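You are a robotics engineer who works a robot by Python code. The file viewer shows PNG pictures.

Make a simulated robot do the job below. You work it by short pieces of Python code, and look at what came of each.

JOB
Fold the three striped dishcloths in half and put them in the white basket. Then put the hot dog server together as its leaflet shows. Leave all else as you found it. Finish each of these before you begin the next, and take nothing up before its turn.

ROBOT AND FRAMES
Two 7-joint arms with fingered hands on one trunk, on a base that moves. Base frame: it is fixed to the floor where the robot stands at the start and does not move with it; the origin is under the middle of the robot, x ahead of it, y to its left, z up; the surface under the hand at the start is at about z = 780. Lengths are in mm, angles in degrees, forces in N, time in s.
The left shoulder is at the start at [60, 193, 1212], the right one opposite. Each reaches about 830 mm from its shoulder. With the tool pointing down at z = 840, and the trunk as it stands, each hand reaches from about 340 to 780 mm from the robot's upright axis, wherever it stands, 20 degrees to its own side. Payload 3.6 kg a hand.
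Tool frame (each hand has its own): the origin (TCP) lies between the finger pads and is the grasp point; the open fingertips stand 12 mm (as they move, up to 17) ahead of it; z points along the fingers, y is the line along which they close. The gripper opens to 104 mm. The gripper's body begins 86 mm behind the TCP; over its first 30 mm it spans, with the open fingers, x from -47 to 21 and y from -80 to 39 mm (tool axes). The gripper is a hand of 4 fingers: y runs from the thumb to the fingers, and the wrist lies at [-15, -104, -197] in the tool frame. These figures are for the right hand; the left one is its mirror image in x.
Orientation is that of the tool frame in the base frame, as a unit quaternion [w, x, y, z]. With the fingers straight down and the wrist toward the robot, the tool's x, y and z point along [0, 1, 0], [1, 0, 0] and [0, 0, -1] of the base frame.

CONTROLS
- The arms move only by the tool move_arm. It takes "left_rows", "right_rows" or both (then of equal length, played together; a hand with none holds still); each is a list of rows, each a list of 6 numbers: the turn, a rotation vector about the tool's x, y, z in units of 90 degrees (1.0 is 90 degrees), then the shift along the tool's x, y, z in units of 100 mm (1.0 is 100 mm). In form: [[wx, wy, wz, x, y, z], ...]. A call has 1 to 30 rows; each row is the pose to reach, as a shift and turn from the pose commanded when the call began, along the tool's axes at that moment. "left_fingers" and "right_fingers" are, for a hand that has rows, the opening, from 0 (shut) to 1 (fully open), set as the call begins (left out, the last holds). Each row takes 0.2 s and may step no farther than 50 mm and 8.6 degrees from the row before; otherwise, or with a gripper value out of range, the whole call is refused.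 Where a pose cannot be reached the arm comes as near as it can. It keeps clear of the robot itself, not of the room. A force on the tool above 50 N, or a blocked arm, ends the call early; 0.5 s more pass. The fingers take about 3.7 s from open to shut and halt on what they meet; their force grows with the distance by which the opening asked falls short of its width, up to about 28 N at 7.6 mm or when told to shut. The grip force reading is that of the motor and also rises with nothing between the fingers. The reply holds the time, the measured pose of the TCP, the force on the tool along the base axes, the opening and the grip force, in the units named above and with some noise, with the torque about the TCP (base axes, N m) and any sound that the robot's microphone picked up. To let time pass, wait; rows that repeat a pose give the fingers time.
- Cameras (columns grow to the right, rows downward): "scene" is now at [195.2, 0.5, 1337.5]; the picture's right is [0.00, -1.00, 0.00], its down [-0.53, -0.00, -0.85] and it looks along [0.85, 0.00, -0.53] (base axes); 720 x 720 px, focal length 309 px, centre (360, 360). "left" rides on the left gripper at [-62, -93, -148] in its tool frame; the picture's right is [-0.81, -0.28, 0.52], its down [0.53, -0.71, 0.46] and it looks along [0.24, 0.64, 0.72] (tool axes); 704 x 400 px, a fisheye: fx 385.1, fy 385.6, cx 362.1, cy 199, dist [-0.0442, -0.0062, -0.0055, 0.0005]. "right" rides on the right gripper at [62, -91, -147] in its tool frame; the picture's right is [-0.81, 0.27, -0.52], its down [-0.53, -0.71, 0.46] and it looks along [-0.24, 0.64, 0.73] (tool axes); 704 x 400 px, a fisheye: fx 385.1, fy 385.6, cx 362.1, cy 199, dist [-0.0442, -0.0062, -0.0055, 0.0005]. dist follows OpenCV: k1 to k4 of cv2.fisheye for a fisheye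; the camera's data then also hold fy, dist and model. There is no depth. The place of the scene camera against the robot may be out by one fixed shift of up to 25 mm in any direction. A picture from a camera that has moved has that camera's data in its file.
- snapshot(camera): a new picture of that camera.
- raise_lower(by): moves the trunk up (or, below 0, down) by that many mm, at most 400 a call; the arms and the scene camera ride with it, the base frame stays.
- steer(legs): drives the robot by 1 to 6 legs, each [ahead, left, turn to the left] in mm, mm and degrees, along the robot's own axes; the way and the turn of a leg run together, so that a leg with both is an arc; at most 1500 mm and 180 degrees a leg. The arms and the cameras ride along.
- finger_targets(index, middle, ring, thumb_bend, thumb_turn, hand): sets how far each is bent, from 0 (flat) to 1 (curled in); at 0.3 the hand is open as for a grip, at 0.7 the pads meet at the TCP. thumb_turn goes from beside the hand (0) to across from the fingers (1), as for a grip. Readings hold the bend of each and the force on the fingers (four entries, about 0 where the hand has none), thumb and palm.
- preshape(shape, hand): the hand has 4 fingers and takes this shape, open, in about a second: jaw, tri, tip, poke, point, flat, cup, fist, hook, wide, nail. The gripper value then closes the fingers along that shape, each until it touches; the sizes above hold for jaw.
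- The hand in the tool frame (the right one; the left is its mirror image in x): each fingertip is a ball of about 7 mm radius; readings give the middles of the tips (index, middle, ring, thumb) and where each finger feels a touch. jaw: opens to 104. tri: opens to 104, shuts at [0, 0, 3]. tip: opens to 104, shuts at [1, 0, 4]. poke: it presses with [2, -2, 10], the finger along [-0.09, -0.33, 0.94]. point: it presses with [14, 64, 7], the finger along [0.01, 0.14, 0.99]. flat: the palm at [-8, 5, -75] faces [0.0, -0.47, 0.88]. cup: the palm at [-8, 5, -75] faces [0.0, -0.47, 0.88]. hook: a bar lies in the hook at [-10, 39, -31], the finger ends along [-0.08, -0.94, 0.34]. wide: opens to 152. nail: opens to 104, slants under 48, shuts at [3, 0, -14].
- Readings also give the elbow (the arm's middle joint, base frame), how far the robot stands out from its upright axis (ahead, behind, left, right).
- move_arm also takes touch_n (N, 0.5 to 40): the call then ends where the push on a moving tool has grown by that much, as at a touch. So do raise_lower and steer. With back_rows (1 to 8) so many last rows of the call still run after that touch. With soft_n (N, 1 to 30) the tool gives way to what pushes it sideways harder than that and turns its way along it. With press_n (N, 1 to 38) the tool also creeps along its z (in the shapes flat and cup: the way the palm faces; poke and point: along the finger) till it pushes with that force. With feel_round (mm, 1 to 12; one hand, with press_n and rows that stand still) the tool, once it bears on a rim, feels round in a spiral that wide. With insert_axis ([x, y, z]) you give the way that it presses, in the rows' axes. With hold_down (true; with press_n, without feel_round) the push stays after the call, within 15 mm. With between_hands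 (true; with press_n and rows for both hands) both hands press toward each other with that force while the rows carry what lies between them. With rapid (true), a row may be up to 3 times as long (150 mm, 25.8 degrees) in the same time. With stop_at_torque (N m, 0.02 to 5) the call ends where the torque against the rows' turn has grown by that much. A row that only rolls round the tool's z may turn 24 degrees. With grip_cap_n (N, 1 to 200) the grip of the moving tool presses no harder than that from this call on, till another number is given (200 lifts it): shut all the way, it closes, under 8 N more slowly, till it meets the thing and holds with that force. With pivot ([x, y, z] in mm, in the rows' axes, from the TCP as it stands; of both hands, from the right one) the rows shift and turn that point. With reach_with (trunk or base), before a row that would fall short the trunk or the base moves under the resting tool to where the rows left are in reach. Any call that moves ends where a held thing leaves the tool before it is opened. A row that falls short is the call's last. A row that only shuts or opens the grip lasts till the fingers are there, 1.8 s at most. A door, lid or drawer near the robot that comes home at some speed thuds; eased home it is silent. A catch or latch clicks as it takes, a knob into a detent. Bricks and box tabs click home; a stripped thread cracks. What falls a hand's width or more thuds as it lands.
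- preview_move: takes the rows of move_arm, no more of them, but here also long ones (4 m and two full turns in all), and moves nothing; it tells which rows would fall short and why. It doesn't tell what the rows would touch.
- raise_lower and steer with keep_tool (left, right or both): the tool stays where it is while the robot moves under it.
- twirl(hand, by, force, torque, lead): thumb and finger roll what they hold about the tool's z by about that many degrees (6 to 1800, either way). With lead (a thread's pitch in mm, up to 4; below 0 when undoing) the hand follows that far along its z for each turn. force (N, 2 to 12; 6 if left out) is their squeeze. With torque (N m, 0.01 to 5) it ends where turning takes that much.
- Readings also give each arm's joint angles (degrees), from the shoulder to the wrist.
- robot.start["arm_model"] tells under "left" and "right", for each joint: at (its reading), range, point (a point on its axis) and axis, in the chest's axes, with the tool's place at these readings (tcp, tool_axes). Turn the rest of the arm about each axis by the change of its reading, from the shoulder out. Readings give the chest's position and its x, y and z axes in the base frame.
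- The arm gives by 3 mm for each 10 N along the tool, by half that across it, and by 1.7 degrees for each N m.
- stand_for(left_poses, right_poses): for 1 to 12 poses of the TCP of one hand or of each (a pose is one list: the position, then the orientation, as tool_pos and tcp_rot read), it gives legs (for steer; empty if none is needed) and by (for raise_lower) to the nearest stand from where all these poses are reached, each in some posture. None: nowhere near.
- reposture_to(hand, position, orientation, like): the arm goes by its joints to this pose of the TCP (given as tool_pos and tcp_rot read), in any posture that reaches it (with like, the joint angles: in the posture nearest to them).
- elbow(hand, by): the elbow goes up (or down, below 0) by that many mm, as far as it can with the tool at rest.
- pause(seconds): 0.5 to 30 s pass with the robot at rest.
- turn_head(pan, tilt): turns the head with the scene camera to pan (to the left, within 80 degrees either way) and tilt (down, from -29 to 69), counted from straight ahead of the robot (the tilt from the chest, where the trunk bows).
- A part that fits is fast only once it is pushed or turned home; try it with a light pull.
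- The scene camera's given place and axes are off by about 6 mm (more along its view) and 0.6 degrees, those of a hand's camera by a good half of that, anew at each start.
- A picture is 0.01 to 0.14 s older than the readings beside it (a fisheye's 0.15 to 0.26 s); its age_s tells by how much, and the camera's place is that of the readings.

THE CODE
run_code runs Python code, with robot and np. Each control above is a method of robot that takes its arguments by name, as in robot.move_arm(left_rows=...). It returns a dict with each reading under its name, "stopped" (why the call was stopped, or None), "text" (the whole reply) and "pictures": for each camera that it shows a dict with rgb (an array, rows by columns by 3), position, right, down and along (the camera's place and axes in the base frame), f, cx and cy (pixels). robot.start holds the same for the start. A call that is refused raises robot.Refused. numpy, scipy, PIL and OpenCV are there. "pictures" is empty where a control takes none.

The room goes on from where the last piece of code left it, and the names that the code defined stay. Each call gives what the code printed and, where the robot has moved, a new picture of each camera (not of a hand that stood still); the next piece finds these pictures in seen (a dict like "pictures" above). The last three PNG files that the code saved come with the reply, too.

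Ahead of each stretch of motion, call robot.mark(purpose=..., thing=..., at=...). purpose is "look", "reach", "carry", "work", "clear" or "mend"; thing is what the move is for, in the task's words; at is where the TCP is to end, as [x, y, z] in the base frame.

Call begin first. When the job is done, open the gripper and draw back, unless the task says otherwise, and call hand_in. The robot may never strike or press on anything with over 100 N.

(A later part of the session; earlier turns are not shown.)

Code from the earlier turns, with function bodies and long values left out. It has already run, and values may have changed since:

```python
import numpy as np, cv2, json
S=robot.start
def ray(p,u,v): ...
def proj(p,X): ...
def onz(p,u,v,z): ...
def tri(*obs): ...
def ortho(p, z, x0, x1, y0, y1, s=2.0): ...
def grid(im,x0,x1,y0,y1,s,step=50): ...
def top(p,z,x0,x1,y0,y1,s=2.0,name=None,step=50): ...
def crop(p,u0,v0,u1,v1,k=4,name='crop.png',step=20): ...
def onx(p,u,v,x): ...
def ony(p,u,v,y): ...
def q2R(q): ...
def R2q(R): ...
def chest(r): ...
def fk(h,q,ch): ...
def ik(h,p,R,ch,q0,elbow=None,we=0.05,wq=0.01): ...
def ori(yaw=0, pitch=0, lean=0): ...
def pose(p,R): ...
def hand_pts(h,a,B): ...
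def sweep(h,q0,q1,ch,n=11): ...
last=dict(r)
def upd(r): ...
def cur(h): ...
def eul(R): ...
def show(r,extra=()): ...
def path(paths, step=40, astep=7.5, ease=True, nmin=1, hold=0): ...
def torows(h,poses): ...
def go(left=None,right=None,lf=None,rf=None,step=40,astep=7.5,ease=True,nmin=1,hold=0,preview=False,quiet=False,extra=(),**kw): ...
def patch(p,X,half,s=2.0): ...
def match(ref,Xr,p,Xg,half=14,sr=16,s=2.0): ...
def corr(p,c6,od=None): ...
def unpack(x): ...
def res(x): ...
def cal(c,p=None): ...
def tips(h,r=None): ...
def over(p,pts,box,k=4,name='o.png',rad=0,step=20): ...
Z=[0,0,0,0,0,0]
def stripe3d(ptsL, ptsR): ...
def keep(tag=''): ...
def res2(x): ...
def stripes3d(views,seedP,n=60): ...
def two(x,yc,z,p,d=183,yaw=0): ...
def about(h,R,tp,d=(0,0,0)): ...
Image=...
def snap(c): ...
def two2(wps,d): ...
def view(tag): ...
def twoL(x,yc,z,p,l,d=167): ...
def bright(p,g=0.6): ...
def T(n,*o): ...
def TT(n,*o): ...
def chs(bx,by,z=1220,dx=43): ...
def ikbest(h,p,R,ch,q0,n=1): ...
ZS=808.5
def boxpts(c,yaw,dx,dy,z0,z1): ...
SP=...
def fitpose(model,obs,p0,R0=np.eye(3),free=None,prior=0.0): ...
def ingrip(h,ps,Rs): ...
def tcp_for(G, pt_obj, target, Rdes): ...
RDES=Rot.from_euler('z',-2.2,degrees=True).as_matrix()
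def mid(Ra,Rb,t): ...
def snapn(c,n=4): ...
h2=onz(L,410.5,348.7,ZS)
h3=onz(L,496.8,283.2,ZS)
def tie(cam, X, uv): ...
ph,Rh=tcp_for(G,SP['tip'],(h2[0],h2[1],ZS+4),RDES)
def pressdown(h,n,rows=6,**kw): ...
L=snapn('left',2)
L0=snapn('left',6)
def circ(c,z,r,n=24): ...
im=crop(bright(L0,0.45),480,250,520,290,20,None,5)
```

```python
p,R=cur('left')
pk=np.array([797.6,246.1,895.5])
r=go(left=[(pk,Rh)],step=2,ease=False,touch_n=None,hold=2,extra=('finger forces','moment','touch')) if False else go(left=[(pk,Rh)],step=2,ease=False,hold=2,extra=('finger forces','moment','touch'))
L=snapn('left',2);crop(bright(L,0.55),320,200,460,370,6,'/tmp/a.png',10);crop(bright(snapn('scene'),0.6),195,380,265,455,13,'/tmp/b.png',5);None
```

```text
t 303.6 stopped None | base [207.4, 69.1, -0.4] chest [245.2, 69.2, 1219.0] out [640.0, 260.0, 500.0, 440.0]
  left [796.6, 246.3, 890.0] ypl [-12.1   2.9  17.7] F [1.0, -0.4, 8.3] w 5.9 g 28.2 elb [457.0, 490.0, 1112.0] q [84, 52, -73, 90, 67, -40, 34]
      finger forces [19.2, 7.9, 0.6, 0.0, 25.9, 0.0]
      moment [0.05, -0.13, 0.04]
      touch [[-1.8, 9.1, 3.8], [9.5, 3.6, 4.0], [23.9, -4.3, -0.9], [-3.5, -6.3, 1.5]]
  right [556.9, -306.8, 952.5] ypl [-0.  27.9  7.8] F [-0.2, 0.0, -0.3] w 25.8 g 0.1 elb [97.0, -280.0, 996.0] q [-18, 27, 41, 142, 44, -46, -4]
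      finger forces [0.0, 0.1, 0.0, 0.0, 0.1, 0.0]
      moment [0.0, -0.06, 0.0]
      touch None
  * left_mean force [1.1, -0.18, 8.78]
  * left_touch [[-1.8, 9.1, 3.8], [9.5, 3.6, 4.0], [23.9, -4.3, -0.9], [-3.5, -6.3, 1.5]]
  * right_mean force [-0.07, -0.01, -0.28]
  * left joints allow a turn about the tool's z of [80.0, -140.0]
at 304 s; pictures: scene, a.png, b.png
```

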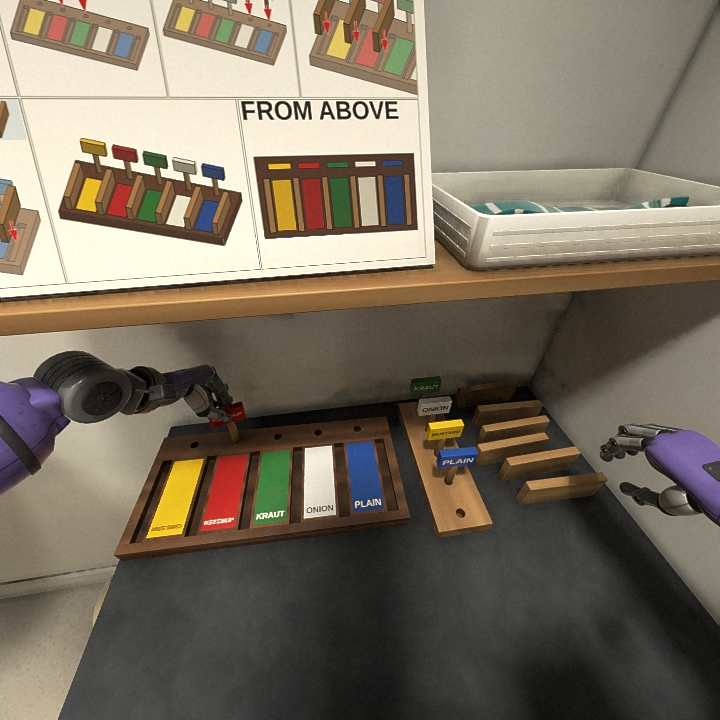

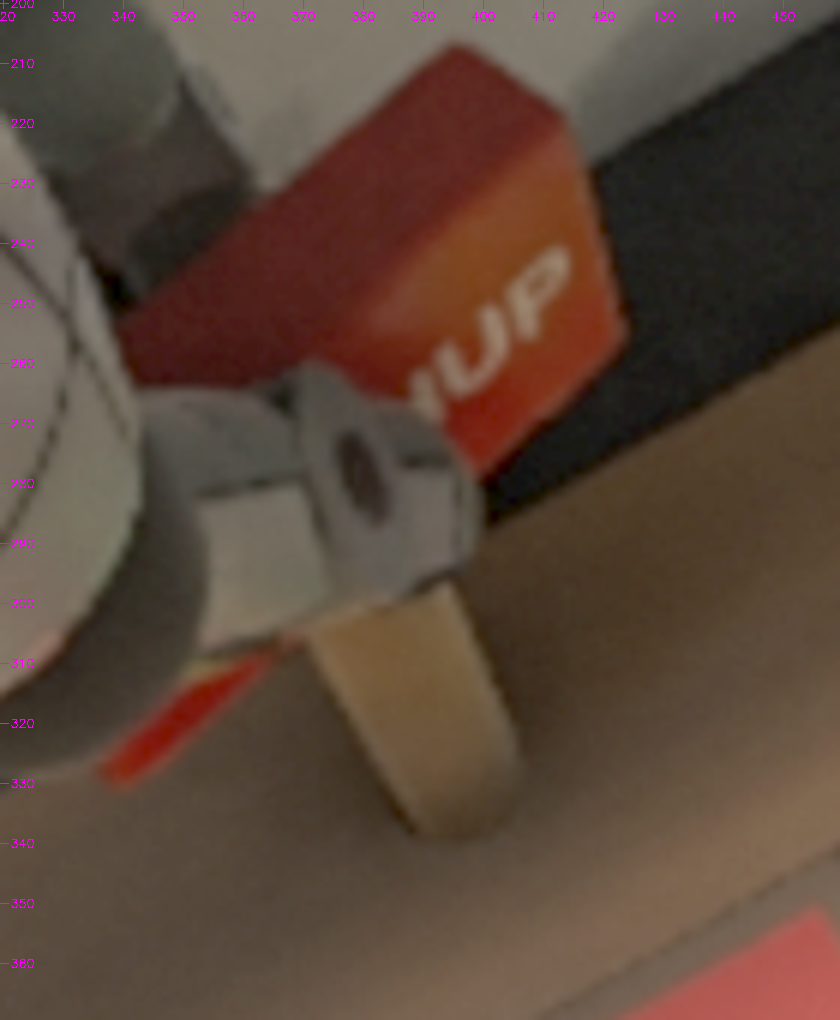

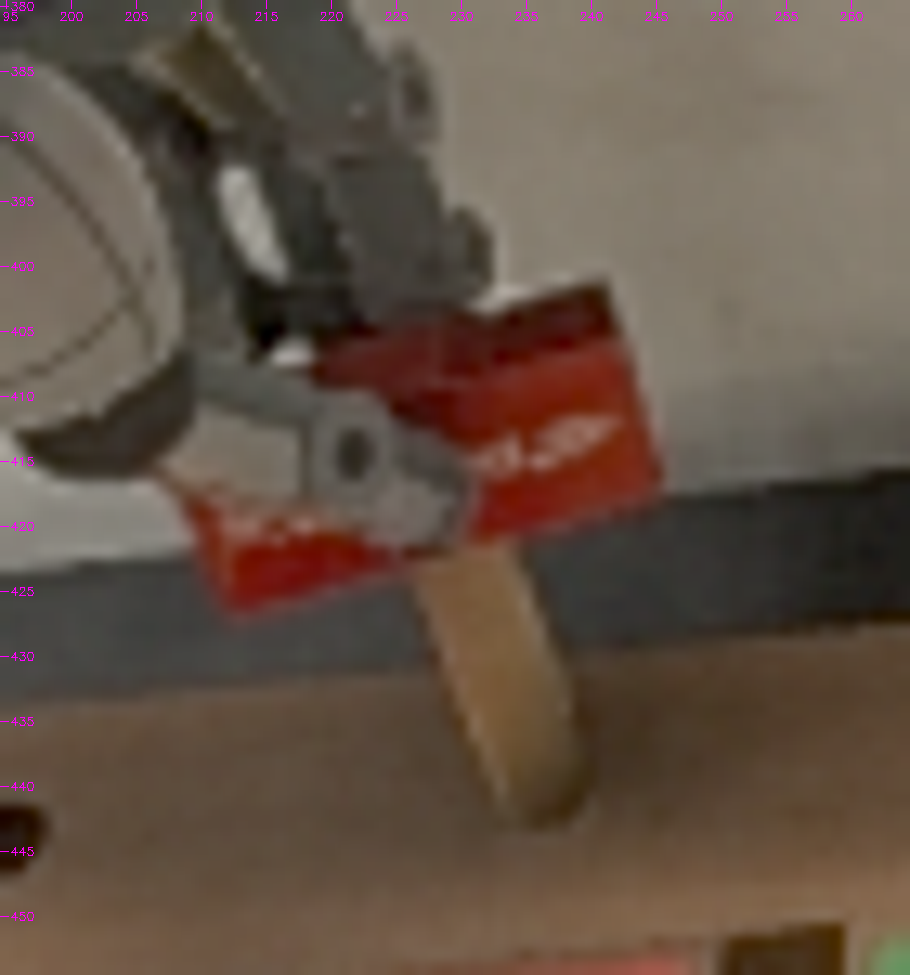

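```python
def shift(h,d,n=3,hold=0,**kw):
    p,R=cur(h);v=R.T@np.array(d,float)/100
    rows=[[0,0,0,*(v*min(i+1,n)/n)] for i in range(n+hold)]
    r=upd(robot.move_arm(**{h+'_rows':rows},**kw))
    print('t',r['time'],r['stopped'],'pos',r[h+'_tool_pos'],'F',r[h+'_force'],'M',r[h+'_moment'],'w',r[h+'_width'],'ff',r[h+'_finger forces'],{k:v for k,v in r.items() if k not in S and k not in('text','pictures') and 'allow' not in k and h in k or 'sound' in k})
    return r
r=shift('left',(0.5,0,6),3,1)
L=snapn('left',2);crop(bright(L,0.55),320,200,460,370,6,'/tmp/a.png',10);crop(bright(snapn('scene'),0.6),195,380,265,455,13,'/tmp/b.png',5);None
```

```text
t 304.7 None pos [795.9, 247.0, 890.5] F [1.5, -0.3, -0.2] M [0.04, -0.08, 0.01] w 5.6 ff [18.9, 8.1, 1.2, 0.0, 27.1, 0.1] {'left_touch': [[-3.7, 9.1, 4.3], [9.1, 3.4, 3.7], [25.0, -2.5, -1.4], [-4.0, -5.9, 2.7]]}
at 305 s; pictures: scene, a.png, b.png
```

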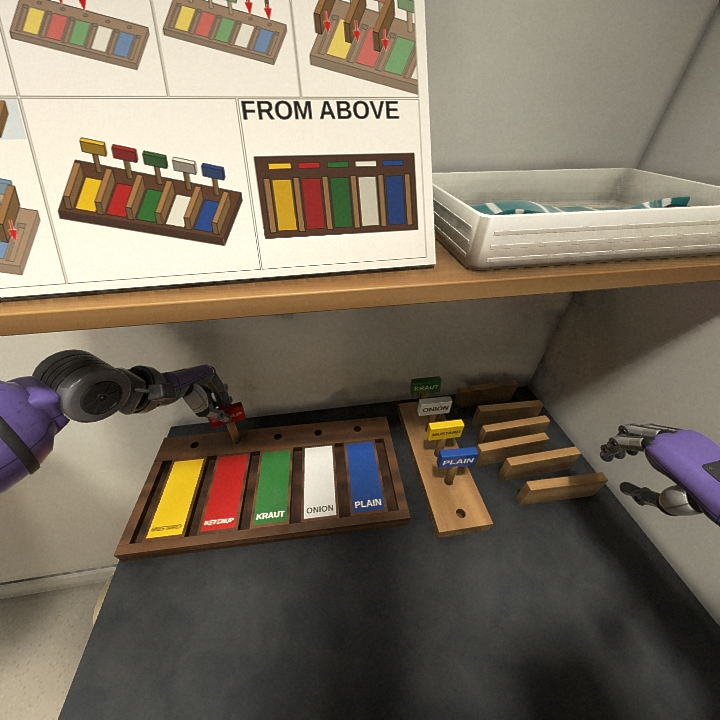

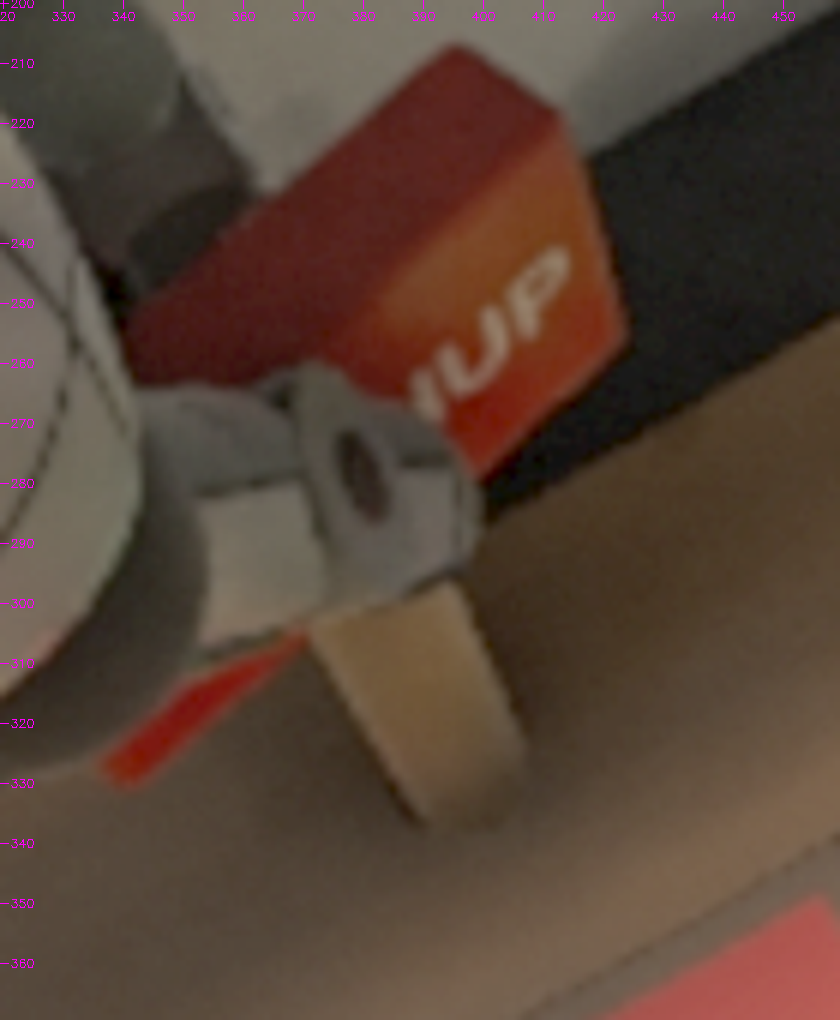

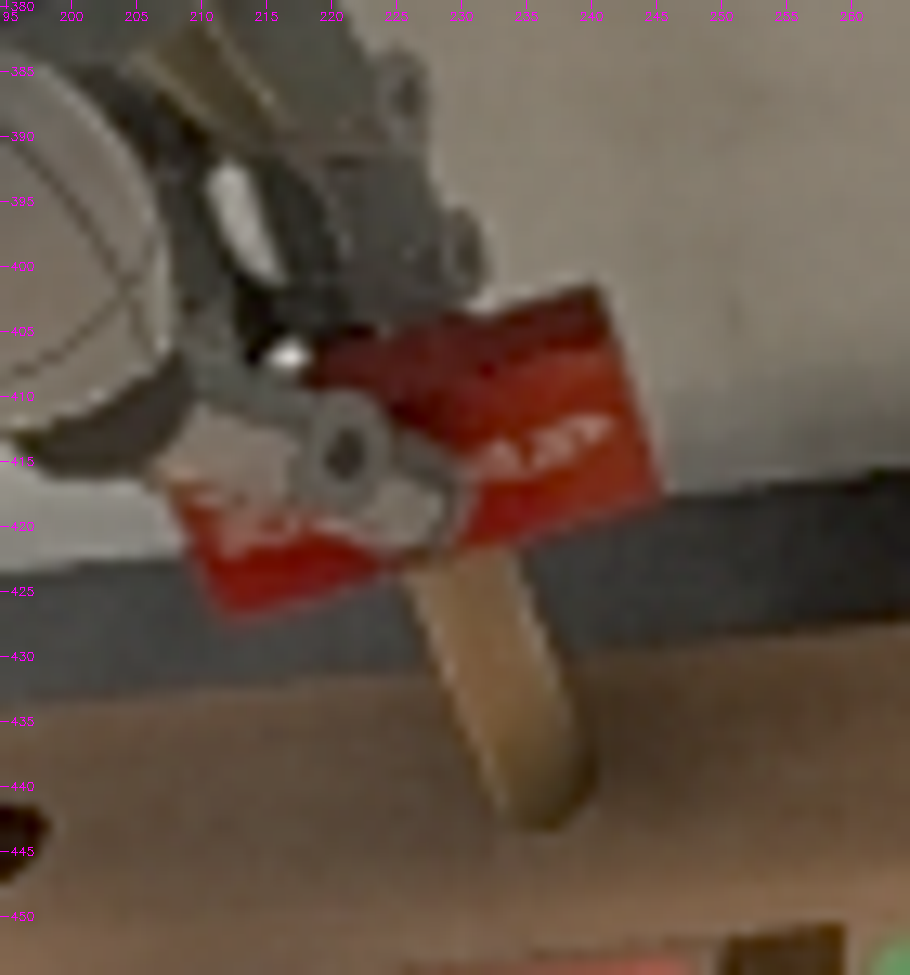

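```python
Sc=snapn('scene');S2=tie(Sc,h2,(236,440.1))
ob=[(L,'tfr',413,219.5),(L,'tbr',395.5,206),(L,'bfr',424,256.5),(L,'bfl',340.5,331.5),(S2,'tfr',241.7,406.3),(S2,'tbr',240.3,401.2),(S2,'bfr',245.7,418),(S2,'bfl',212.3,427.8)]
ps,Rs,ex=fitpose(SP,ob,np.array([798,248,900.]))
print('tip',ps+Rs@np.array(SP['tip']))
r=shift('left',(0,0,4),2,2)
```

```text
pos [799.5 245.4 899.1] yaw,pitch,roll [13.7  3.6  0.4] extra [] res [-0.3, -0.7, 0.5, 1.3, 0.2, -1.0, -0.3, 0.0, -0.2, -0.3, 0.5, 0.5, -0.0, 0.2, -0.9, 0.3]
tip [792.9 244.5 794.3]
t 305.6 None pos [795.8, 247.2, 894.5] F [0.9, 0.5, -0.5] M [0.05, 0.0, -0.03] w 5.6 ff [17.6, 7.9, 2.1, 0.1, 27.0, 0.1] {'left_mean force': [0.96, 0.5, -0.64], 'left_touch': [[-8.1, 8.9, 3.5], [8.5, 3.8, 4.1], [26.4, -2.4, -0.3], [-5.0, -6.8, 2.1]]}
at 306 s; pictures: scene, left
```

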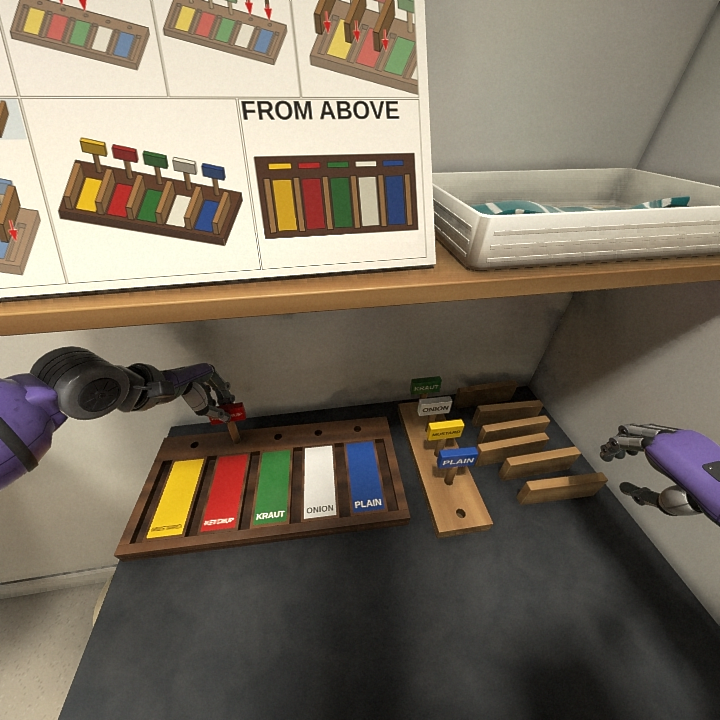

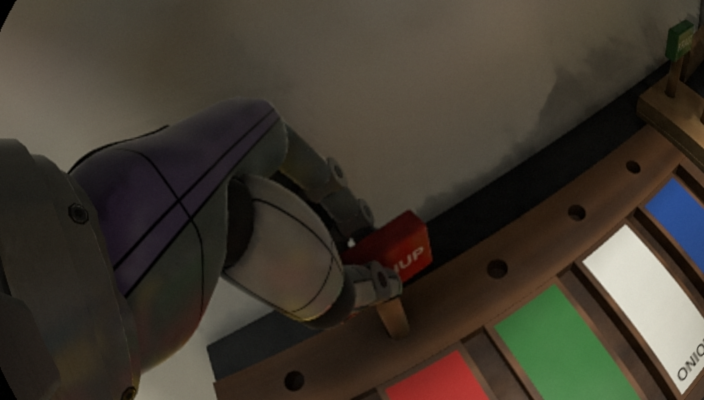

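```python
L=snapn('left',3);Sc=snapn('scene');crop(bright(L,0.55),320,200,460,370,6,'/tmp/a.png',10);crop(bright(Sc,0.6),195,380,265,455,13,'/tmp/b.png',5);None
```

```text
at 306 s; pictures: a.png, b.png
```

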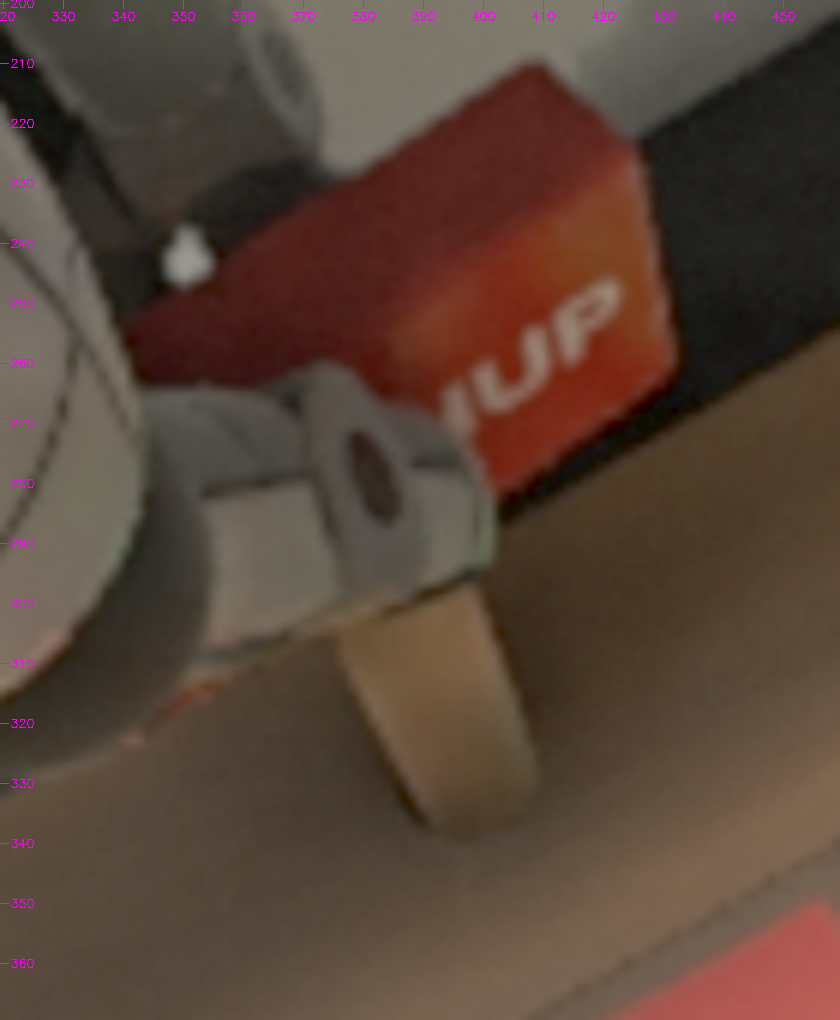

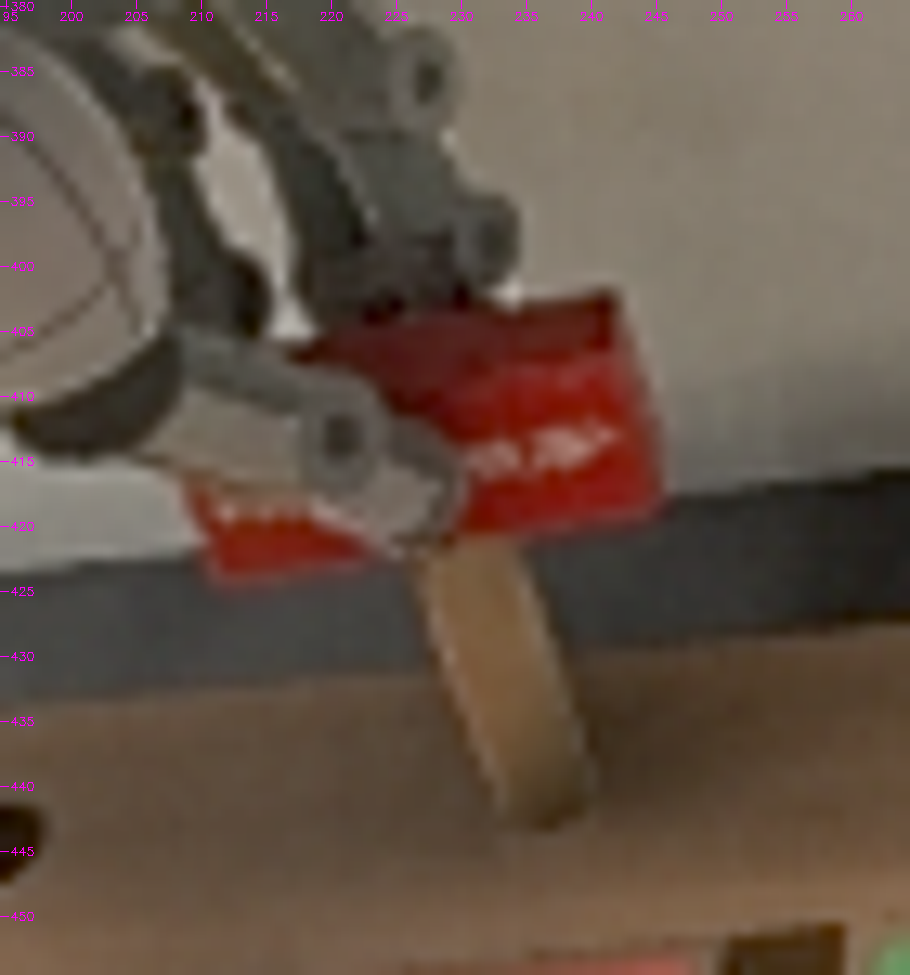

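```python
S2=tie(Sc,h2,(236,440.1))
ob=[(L,'tfr',425.5,224),(L,'tbr',409,208.7),(L,'bfr',432.3,261),(S2,'tfr',242,407),(S2,'tbr',242,401.7),(S2,'bfr',245.7,419),(S2,'bfl',211,424.7)]
ps,Rs,ex=fitpose(SP,ob,np.array([798,248,900.]))
print('tip',ps+Rs@np.array(SP['tip']))
print(last['left_fingertips'])
```

```text
pos [797.1 242.7 904.9] yaw,pitch,roll [6.  2.2 2. ] extra [] res [-0.6, -0.4, 0.8, 0.6, -0.0, -0.5, -0.1, -0.1, 0.1, 0.4, -0.2, -0.0, -0.5, 0.2]
tip [792.8 246.  800. ]
[[-6.8, 11.5, 3.7], [9.3, 8.0, 3.9], [26.6, 3.2, 0.2], [-5.9, -10.4, 3.1]]
at 306 s; pictures: none, as the robot has not moved
```

```python
def frame(top,tip,yaw):
    z=(np.array(top)-np.array(tip));z=z/np.linalg.norm(z);x=np.array([np.cos(np.radians(yaw)),np.sin(np.radians(yaw)),0]);x=x-z*(x@z);x/=np.linalg.norm(x)
    return np.array([x,np.cross(z,x),z]).T
topL=np.array([799.3,245.4,899.5]);RsL=frame(topL,(796.6,246.2,794.5),13.7)
ph0=np.array([795.9,247.0,890.5])
GL=(Rh.T@(topL-ph0),Rh.T@RsL)
p2,R2=tcp_for(GL,SP['tip'],(796.6,246.2,794.5),RDES);print(p2,eul(R2))
robot.mark(purpose='work',thing='KETCHUP sign',at=np.round(p2).tolist())
r=go(left=[(p2+np.array([0,0,2.5]),R2),(p2,R2)],step=3,astep=4,extra=('moment','touch'))
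r=pressdown('left',33,rows=9)
L=snapn('left',3);Sc=snapn('scene');crop(bright(L,0.55),320,190,460,370,5,'/tmp/a.png',10);crop(bright(Sc,0.6),195,380,265,455,13,'/tmp/b.png',5);print(r['text'])
```

```text
[794.  248.5 890.4] [-28.9   4.5  18.1]
t 307.3 stopped None | base [207.4, 69.1, -0.4] chest [245.7, 69.4, 1219.0] out [650.0, 260.0, 490.0, 440.0]
  left [794.7, 247.3, 890.8] ypl [-29.2   4.8  18.4] F [1.3, -0.1, 0.6] w 5.3 g 28.3 elb [462.0, 483.0, 1107.0] q [83, 50, -69, 81, 93, -42, -4]
      moment [0.01, -0.12, 0.01]
      touch [[-5.9, 8.6, 3.9], [9.6, 2.7, 2.4], [24.0, -4.1, -1.2], [-6.3, -5.6, 1.3]]
  right [557.3, -306.7, 952.3] ypl [-0.  27.9  7.8] F [-0.1, 0.0, -0.3] w 25.8 g 0.0 elb [97.0, -280.0, 996.0] q [-18, 27, 41, 142, 44, -46, -4]
      moment [0.0, -0.06, 0.0]
      touch None
  * left_touch [[-5.9, 8.6, 3.9], [9.6, 2.7, 2.4], [24.0, -4.1, -1.2], [-6.3, -5.6, 1.3]]
  * left joints allow a turn about the tool's z of [60.0, -150.0]
press 33 t 309.6 None pos [794.7, 247.9, 855.8] dz -35.0 F [-0.2, 0.6, 8.8] M [0.0, -0.05, 0.01] w 5.3 touch [[-8.8, 13.2, -2.2], [7.0, 2.3, 0.9], None, [-7.1, 2.9, -4.9]] {'left_mean force': [1.19, 0.09, 13.54], 'right_mean force': [-0.06, -0.2, -0.4]}
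time: 309.6
left_tool_pos: [794.7, 247.9, 855.8]
left_tcp_rot: [0.119, 0.846, 0.506, -0.118]
left_force: [-0.2, 0.6, 8.8]
left_mean force: [1.19, 0.09, 13.54]
left_moment: [0.0, -0.05, 0.01]
left_width: 5.3
left_grip_force: 27.8
left_shape: jaw
left_bend: [0.66, 0.74, 0.72, 0.7, 0.96]
left_finger forces: [18.7, 13.4, 0.0, 0.0, 21.1, 0.1]
left_fingertips: [[-7.8, 13.8, 4.4], [11.1, -2.7, -1.8], [26.3, -0.7, -1.2], [-12.7, 1.5, -1.8]]
left_touch: [[-8.8, 13.2, -2.2], [7.0, 2.3, 0.9], -, [-7.1, 2.9, -4.9]]
left_joint angles: [79.5, 48.2, -68.4, 76.8, 93.9, -39.4, -8.6]
left_elbow: [462.0, 474.0, 1089.0]
right_tool_pos: [556.6, -306.8, 952.4]
right_tcp_rot: [0.217, 0.673, 0.696, 0.123]
right_force: [0.2, -0.1, -0.7]
right_mean force: [-0.06, -0.2, -0.4]
right_moment: [0.01, -0.07, 0.0]
right_width: 25.8
right_grip_force: 0.0
right_shape: jaw
right_bend: [0.6, 0.6, 0.6, 0.6, 1.0]
right_finger forces: [0.0, 0.0, 0.0, 0.1, 0.0, 0.1]
right_fingertips: [[6.0, 20.1, 3.7], [-11.5, 19.3, 4.2], [-25.9, 21.0, 1.1], [0.4, -21.4, 2.6]]
right_joint angles: [-17.6, 27.0, 41.1, 142.3, 43.8, -45.7, -4.5]
right_elbow: [97.0, -280.0, 996.0]
left joints allow a turn about the tool's z of: [50.0, -140.0]
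trunk travel left (down, up): [-441.0, 95.0]
robot x, y, heading: [207.4, 69.1, -0.4]
stands out: [650.0, 260.0, 480.0, 440.0]
chest position: [244.9, 69.1, 1218.9]
chest axes: [[0.9118, -0.0094, -0.4106], [0.0104, 0.9999, 0.0002], [0.4106, -0.0044, 0.9118]]
head pan, tilt: [-8.1, 40.0]
at 310 s; pictures: scene, left, a.png, b.png
```

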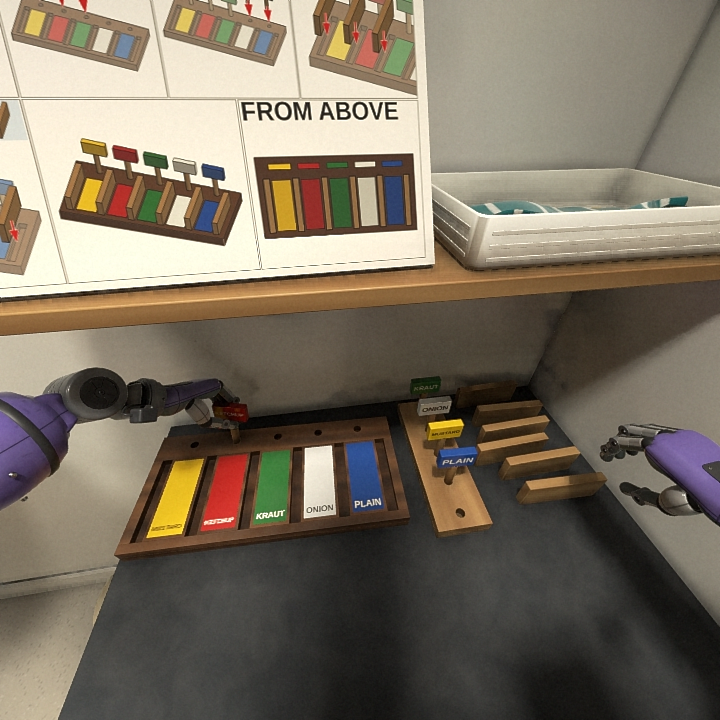

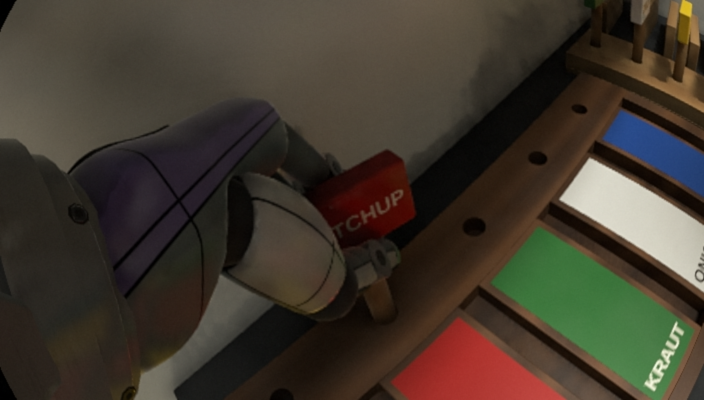

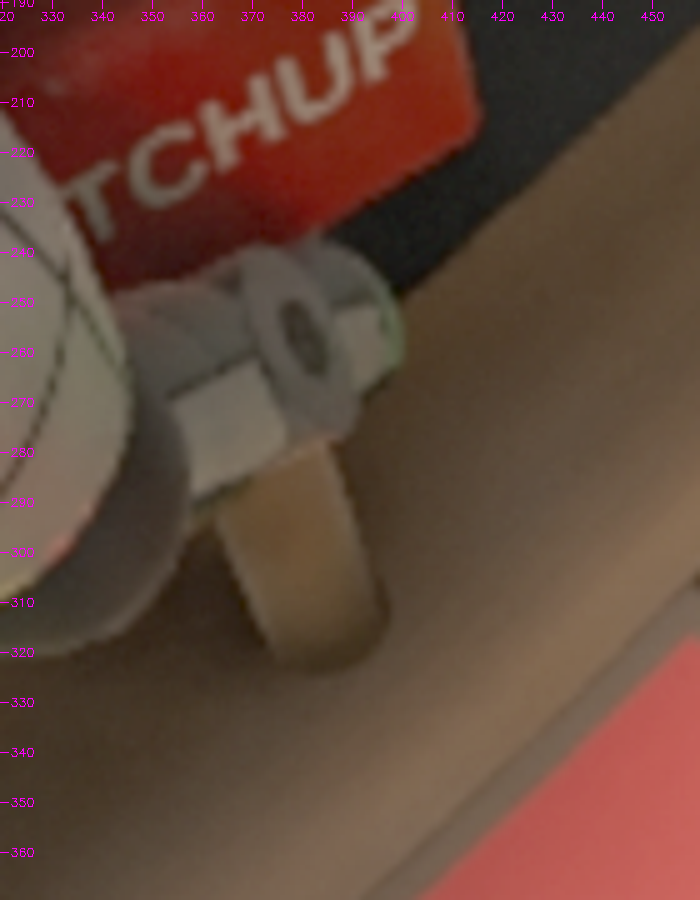

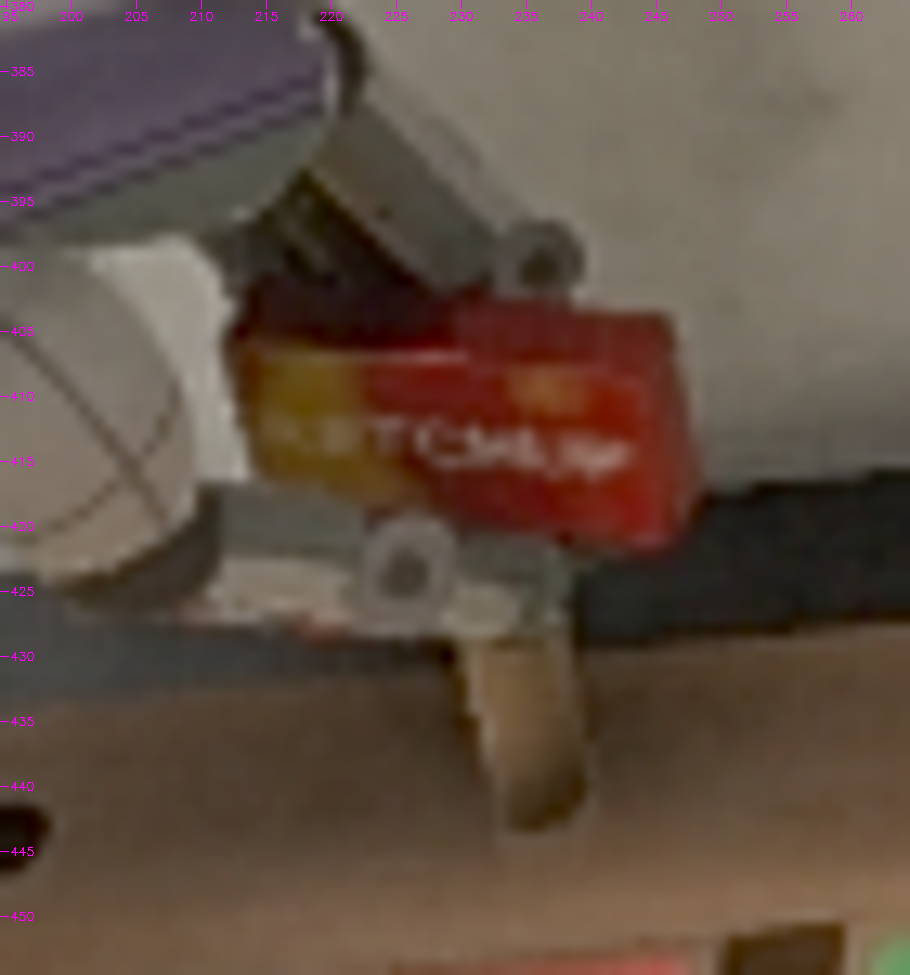

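```python
robot.mark(purpose='mend',thing='KETCHUP sign',at=[796,247,890])
r=shift('left',(0,0,5),2,3,left_fingers=0.36)
L=snapn('left',2);Sc=snapn('scene');crop(bright(L,0.55),280,130,460,350,4,'/tmp/a.png',10);crop(bright(Sc,0.6),195,380,265,455,13,'/tmp/b.png',5);print(r['left_fingertips'])
```

```text
t 311.1 None pos [794.1, 248.0, 855.6] F [-0.1, -0.1, 0.0] M [0.0, -0.02, 0.02] w 37.8 ff [0.1, 0.0, 0.0, 0.1, 0.0, 0.0] {'left_mean force': [-0.17, 0.11, 0.12]}
[[-6.1, 25.2, 4.0], [11.3, 24.8, 3.6], [27.1, 25.8, -0.4], [-0.6, -26.2, 3.3]]
at 311 s; pictures: scene, left, a.png, b.png
```

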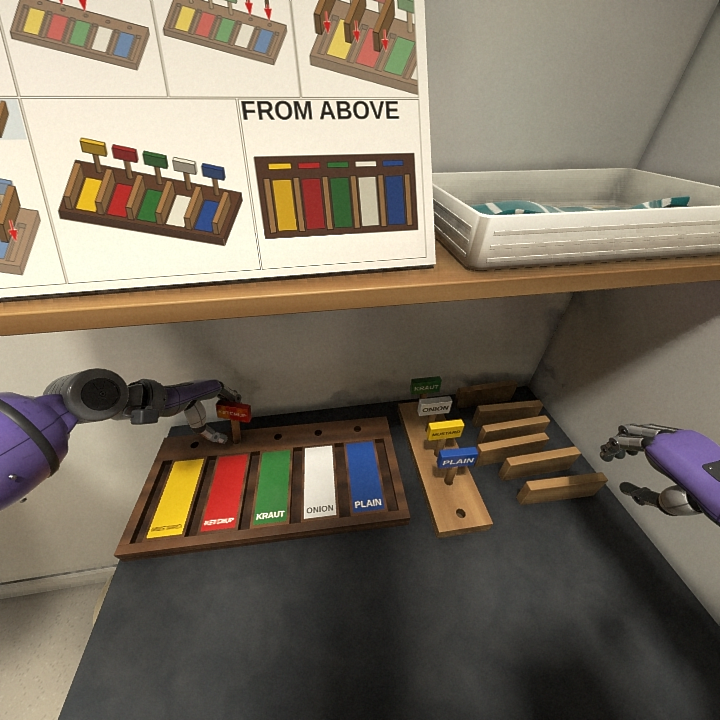

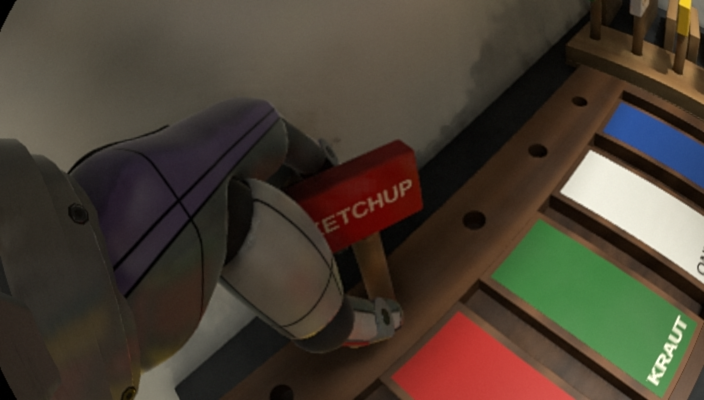

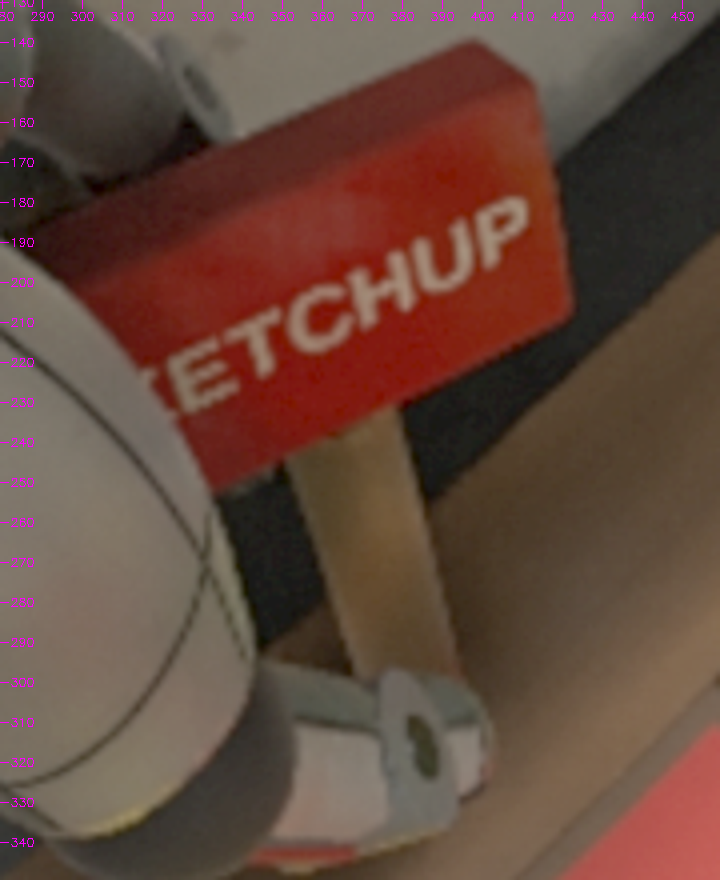

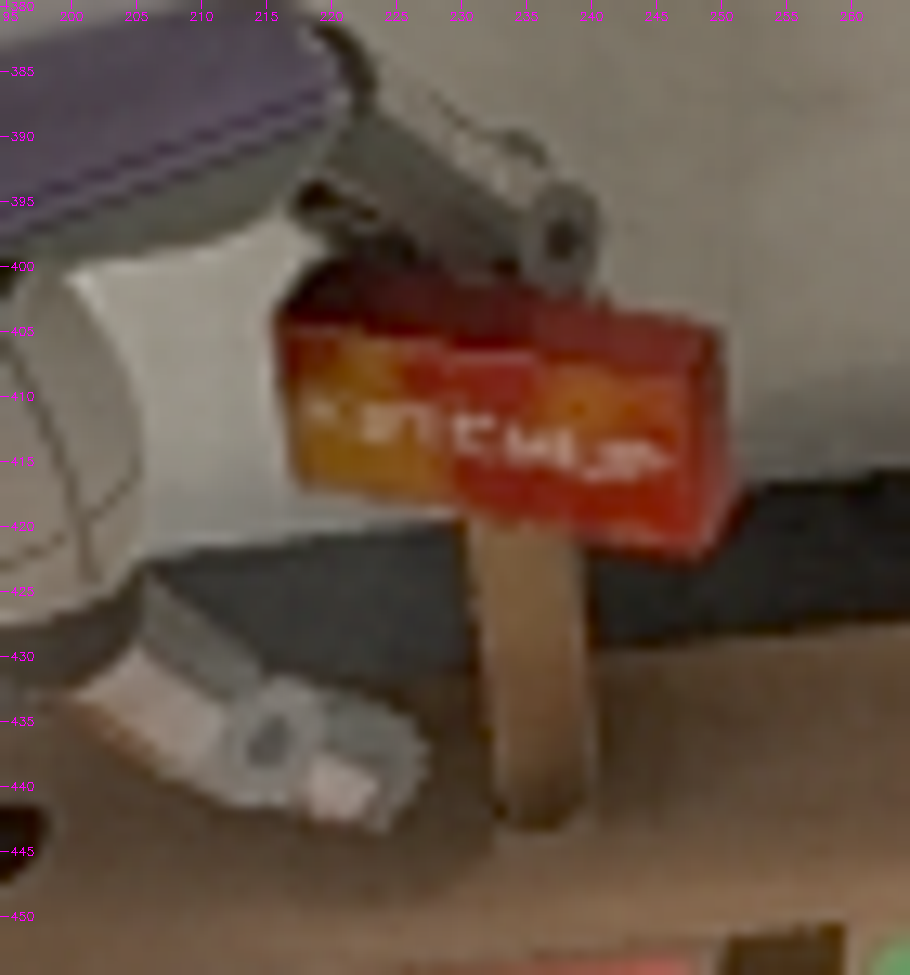

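```python
S2=tie(Sc,h2,(236,440.1))
ob=[(L,'tfr',413.5,150.5),(L,'tbr',398.5,138.5),(L,'bfr',422.7,207.5),(S2,'tfr',247.5,409.3),(S2,'tbr',250,404.7),(S2,'bfr',248.3,423),(S2,'bbr',251.5,418),(S2,'bfl',217.3,417),(S2,'tfl',216,404)]
ps,Rs,ex=fitpose(SP,ob,np.array([798,240,900.]))
print('tip',ps+Rs@np.array(SP['tip']))
```

```text
pos [807.4 231.1 900.1] yaw,pitch,roll [-14.8   8.2   6. ] extra [] res [-0.6, -0.4, 1.0, 1.6, 0.3, -0.6, 0.0, -0.4, 0.2, -0.1, 0.5, -1.1, -0.2, -0.6, -0.3, -0.4, -1.3, -0.5]
tip [795.8 245.6 796.7]
at 311 s; pictures: none, as the robot has not moved
```

```python
Rg=Rs@ori(0,2,8);pg=ps+Rs@np.array([0,0,-14.])-Rg@np.array([0,0,3.5]);print(pg,eul(Rg))
p0,R0=cur('left')
robot.mark(purpose='mend',thing='KETCHUP sign',at=np.round(pg).tolist())
r=go(left=[((801,240,864),mid(R0,Rg,0.4)),(pg,Rg)],step=8,astep=4,lf=0.3,grip_cap_n=14,extra=('bend',))
r=upd(robot.finger_targets(index=0.8,middle=0.8,thumb_bend=0.8,hand='left'));show(r,('fingertips','finger forces','bend','touch'))
L=snapn('left',2);Sc=snapn('scene');crop(bright(L,0.55),320,190,460,370,5,'/tmp/a.png',10);crop(bright(Sc,0.6),195,380,265,455,13,'/tmp/b.png',5);None
```

```text
[806.2 233.  889.8] [-14.6  -6.2   1.9]
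t 313.0 stopped None | base [207.4, 69.1, -0.4] chest [245.4, 69.4, 1219.9] out [670.0, 260.0, 450.0, 440.0]
  left [806.2, 233.8, 890.2] ypl [-14.4  -6.3   2.1] F [0.1, -0.1, 0.0] w 33.0 g 0.1 elb [502.0, 449.0, 1128.0] q [93, 43, -79, 86, 60, -58, 34]
      bend [0.58, 0.58, 0.58, 0.57, 1.0]
  right [557.3, -306.6, 952.4] ypl [-0.  27.9  7.8] F [0.1, -0.1, -0.1] w 25.8 g 0.1 elb [96.0, -280.0, 996.0] q [-18, 27, 41, 142, 44, -46, -5]
      bend [0.6, 0.6, 0.6, 0.6, 1.0]
  * left joints allow a turn about the tool's z of [70.0, -120.0]
t 313.9 stopped None | base [207.4, 69.1, -0.4] chest [245.4, 69.4, 1219.8] out [670.0, 260.0, 450.0, 440.0]
  left [806.0, 233.8, 889.8] ypl [-14.4  -6.3   2.1] F [-0.2, -0.4, 0.0] w 9.8 g 11.6 elb [502.0, 449.0, 1127.0] q [93, 43, -79, 86, 60, -58, 34]
      fingertips [[-7.5, 14.6, 2.7], [11.1, 13.5, -0.1], [27.3, 22.5, 0.3], [-2.8, -9.8, 1.5]]
      finger forces [6.5, 5.3, 0.0, 0.0, 12.2, 0.1]
      bend [0.66, 0.68, 0.58, 0.65, 1.0]
      touch [[-8.0, 10.1, 2.1], [9.9, 9.0, 0.3], None, [-0.9, -4.2, 1.5]]
  right [557.2, -306.7, 952.3] ypl [-0.  27.9  7.8] F [0.1, -0.1, -0.5] w 25.8 g 0.0 elb [96.0, -280.0, 996.0] q [-18, 27, 41, 142, 44, -46, -5]
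      fingertips [[6.0, 20.1, 3.7], [-11.5, 19.3, 4.2], [-25.9, 21.0, 1.1], [0.4, -21.4, 2.6]]
      finger forces [0.1, 0.1, 0.1, 0.0, 0.1, 0.0]
      bend [0.6, 0.6, 0.6, 0.6, 1.0]
      touch None
  * left_mean force [-0.1, -0.44, 0.07]
  * left_touch [[-8.0, 10.1, 2.1], [9.9, 9.0, 0.3], None, [-0.9, -4.2, 1.5]]
  * right_mean force [0.03, -0.03, -0.47]
at 314 s; pictures: scene, left, a.png, b.png
```

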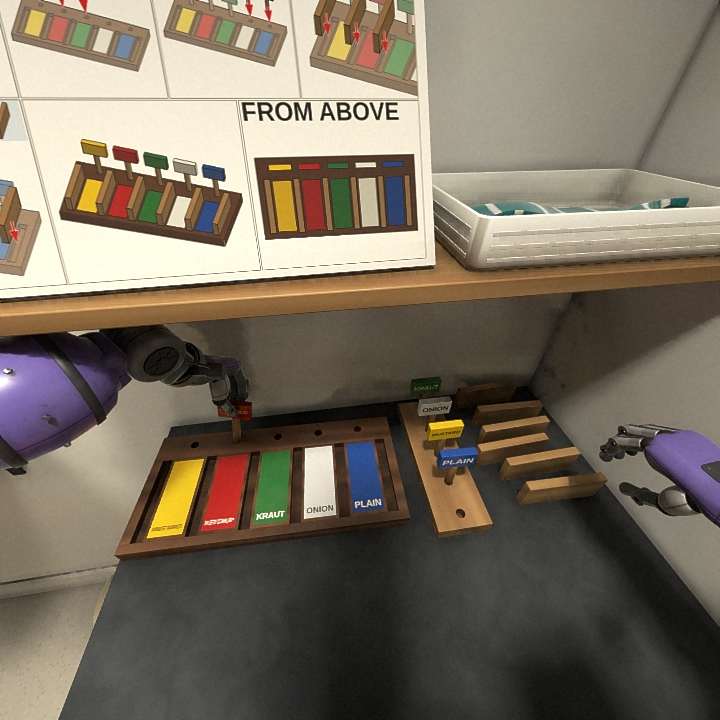

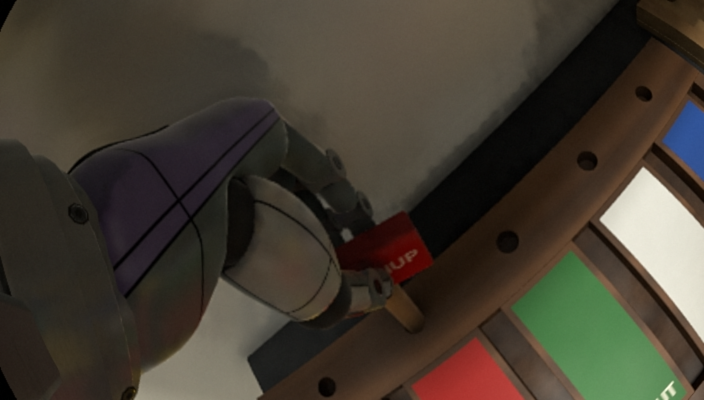

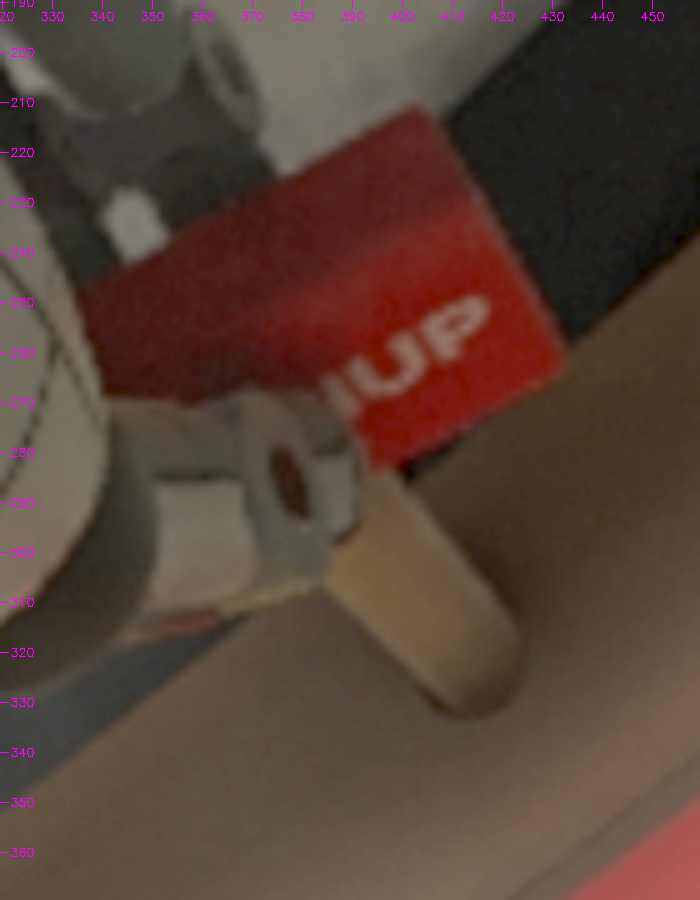

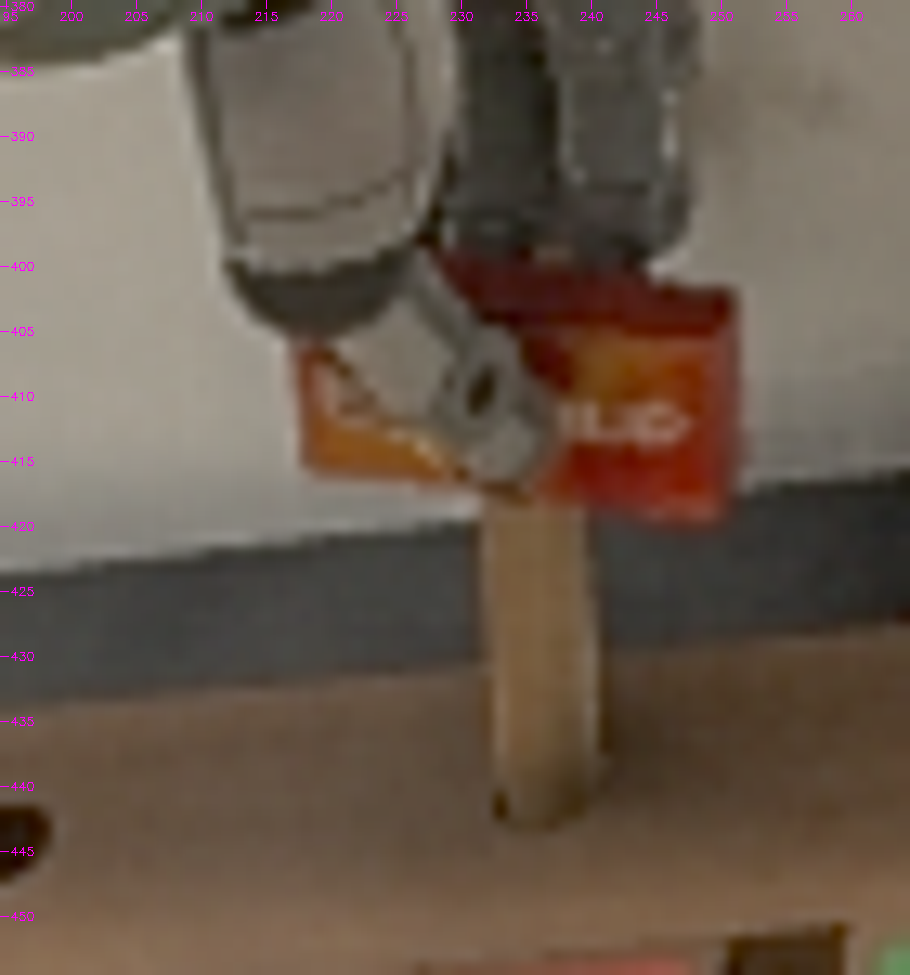

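```python
S2=tie(Sc,h2,(236,440.1))
SP['hole']=(0,0,-93)
ob=[(L,'tfr',415,229),(L,'tbr',403.5,209.7),(L,'bfr',433,263),(L,'hole',413.3,322.3),(S2,'tfr',249,407),(S2,'tbr',251.3,401.7),(S2,'bfr',249.3,420),(S2,'bfl',218,415.7),(S2,'hole',236.3,440)]
ps,Rs,ex=fitpose(SP,ob,np.array([806,232,900.]))
print('tip',ps+Rs@np.array(SP['tip']),'hole pt',ps+Rs@np.array(SP['hole']),onz(L,413.3,322.3,ZS),onz(L,507.7,241.5,ZS))
G=ingrip('left',ps,Rs)
p2,R2=tcp_for(G,SP['tip'],(796.6,246.2,797),RDES);print(p2,eul(R2))
```

```text
pos [812.5 230.5 899.5] yaw,pitch,roll [-10.1  11.8   7.9] extra [] res [-0.9, -0.8, 1.1, 0.9, 0.3, -0.3, 0.0, -0.4, -0.1, -0.7, -0.2, 0.6, 0.1, -0.0, -1.3, 0.2, -0.5, 0.0]
tip [794.1 248.5 797.7] hole pt [796.2 246.4 809.4] [796.3 246.8 808.5] [793.3 166.1 808.5]
[791.8 247.  890.9] [-6.9  6.2  9.1]
at 314 s; pictures: none, as the robot has not moved
```

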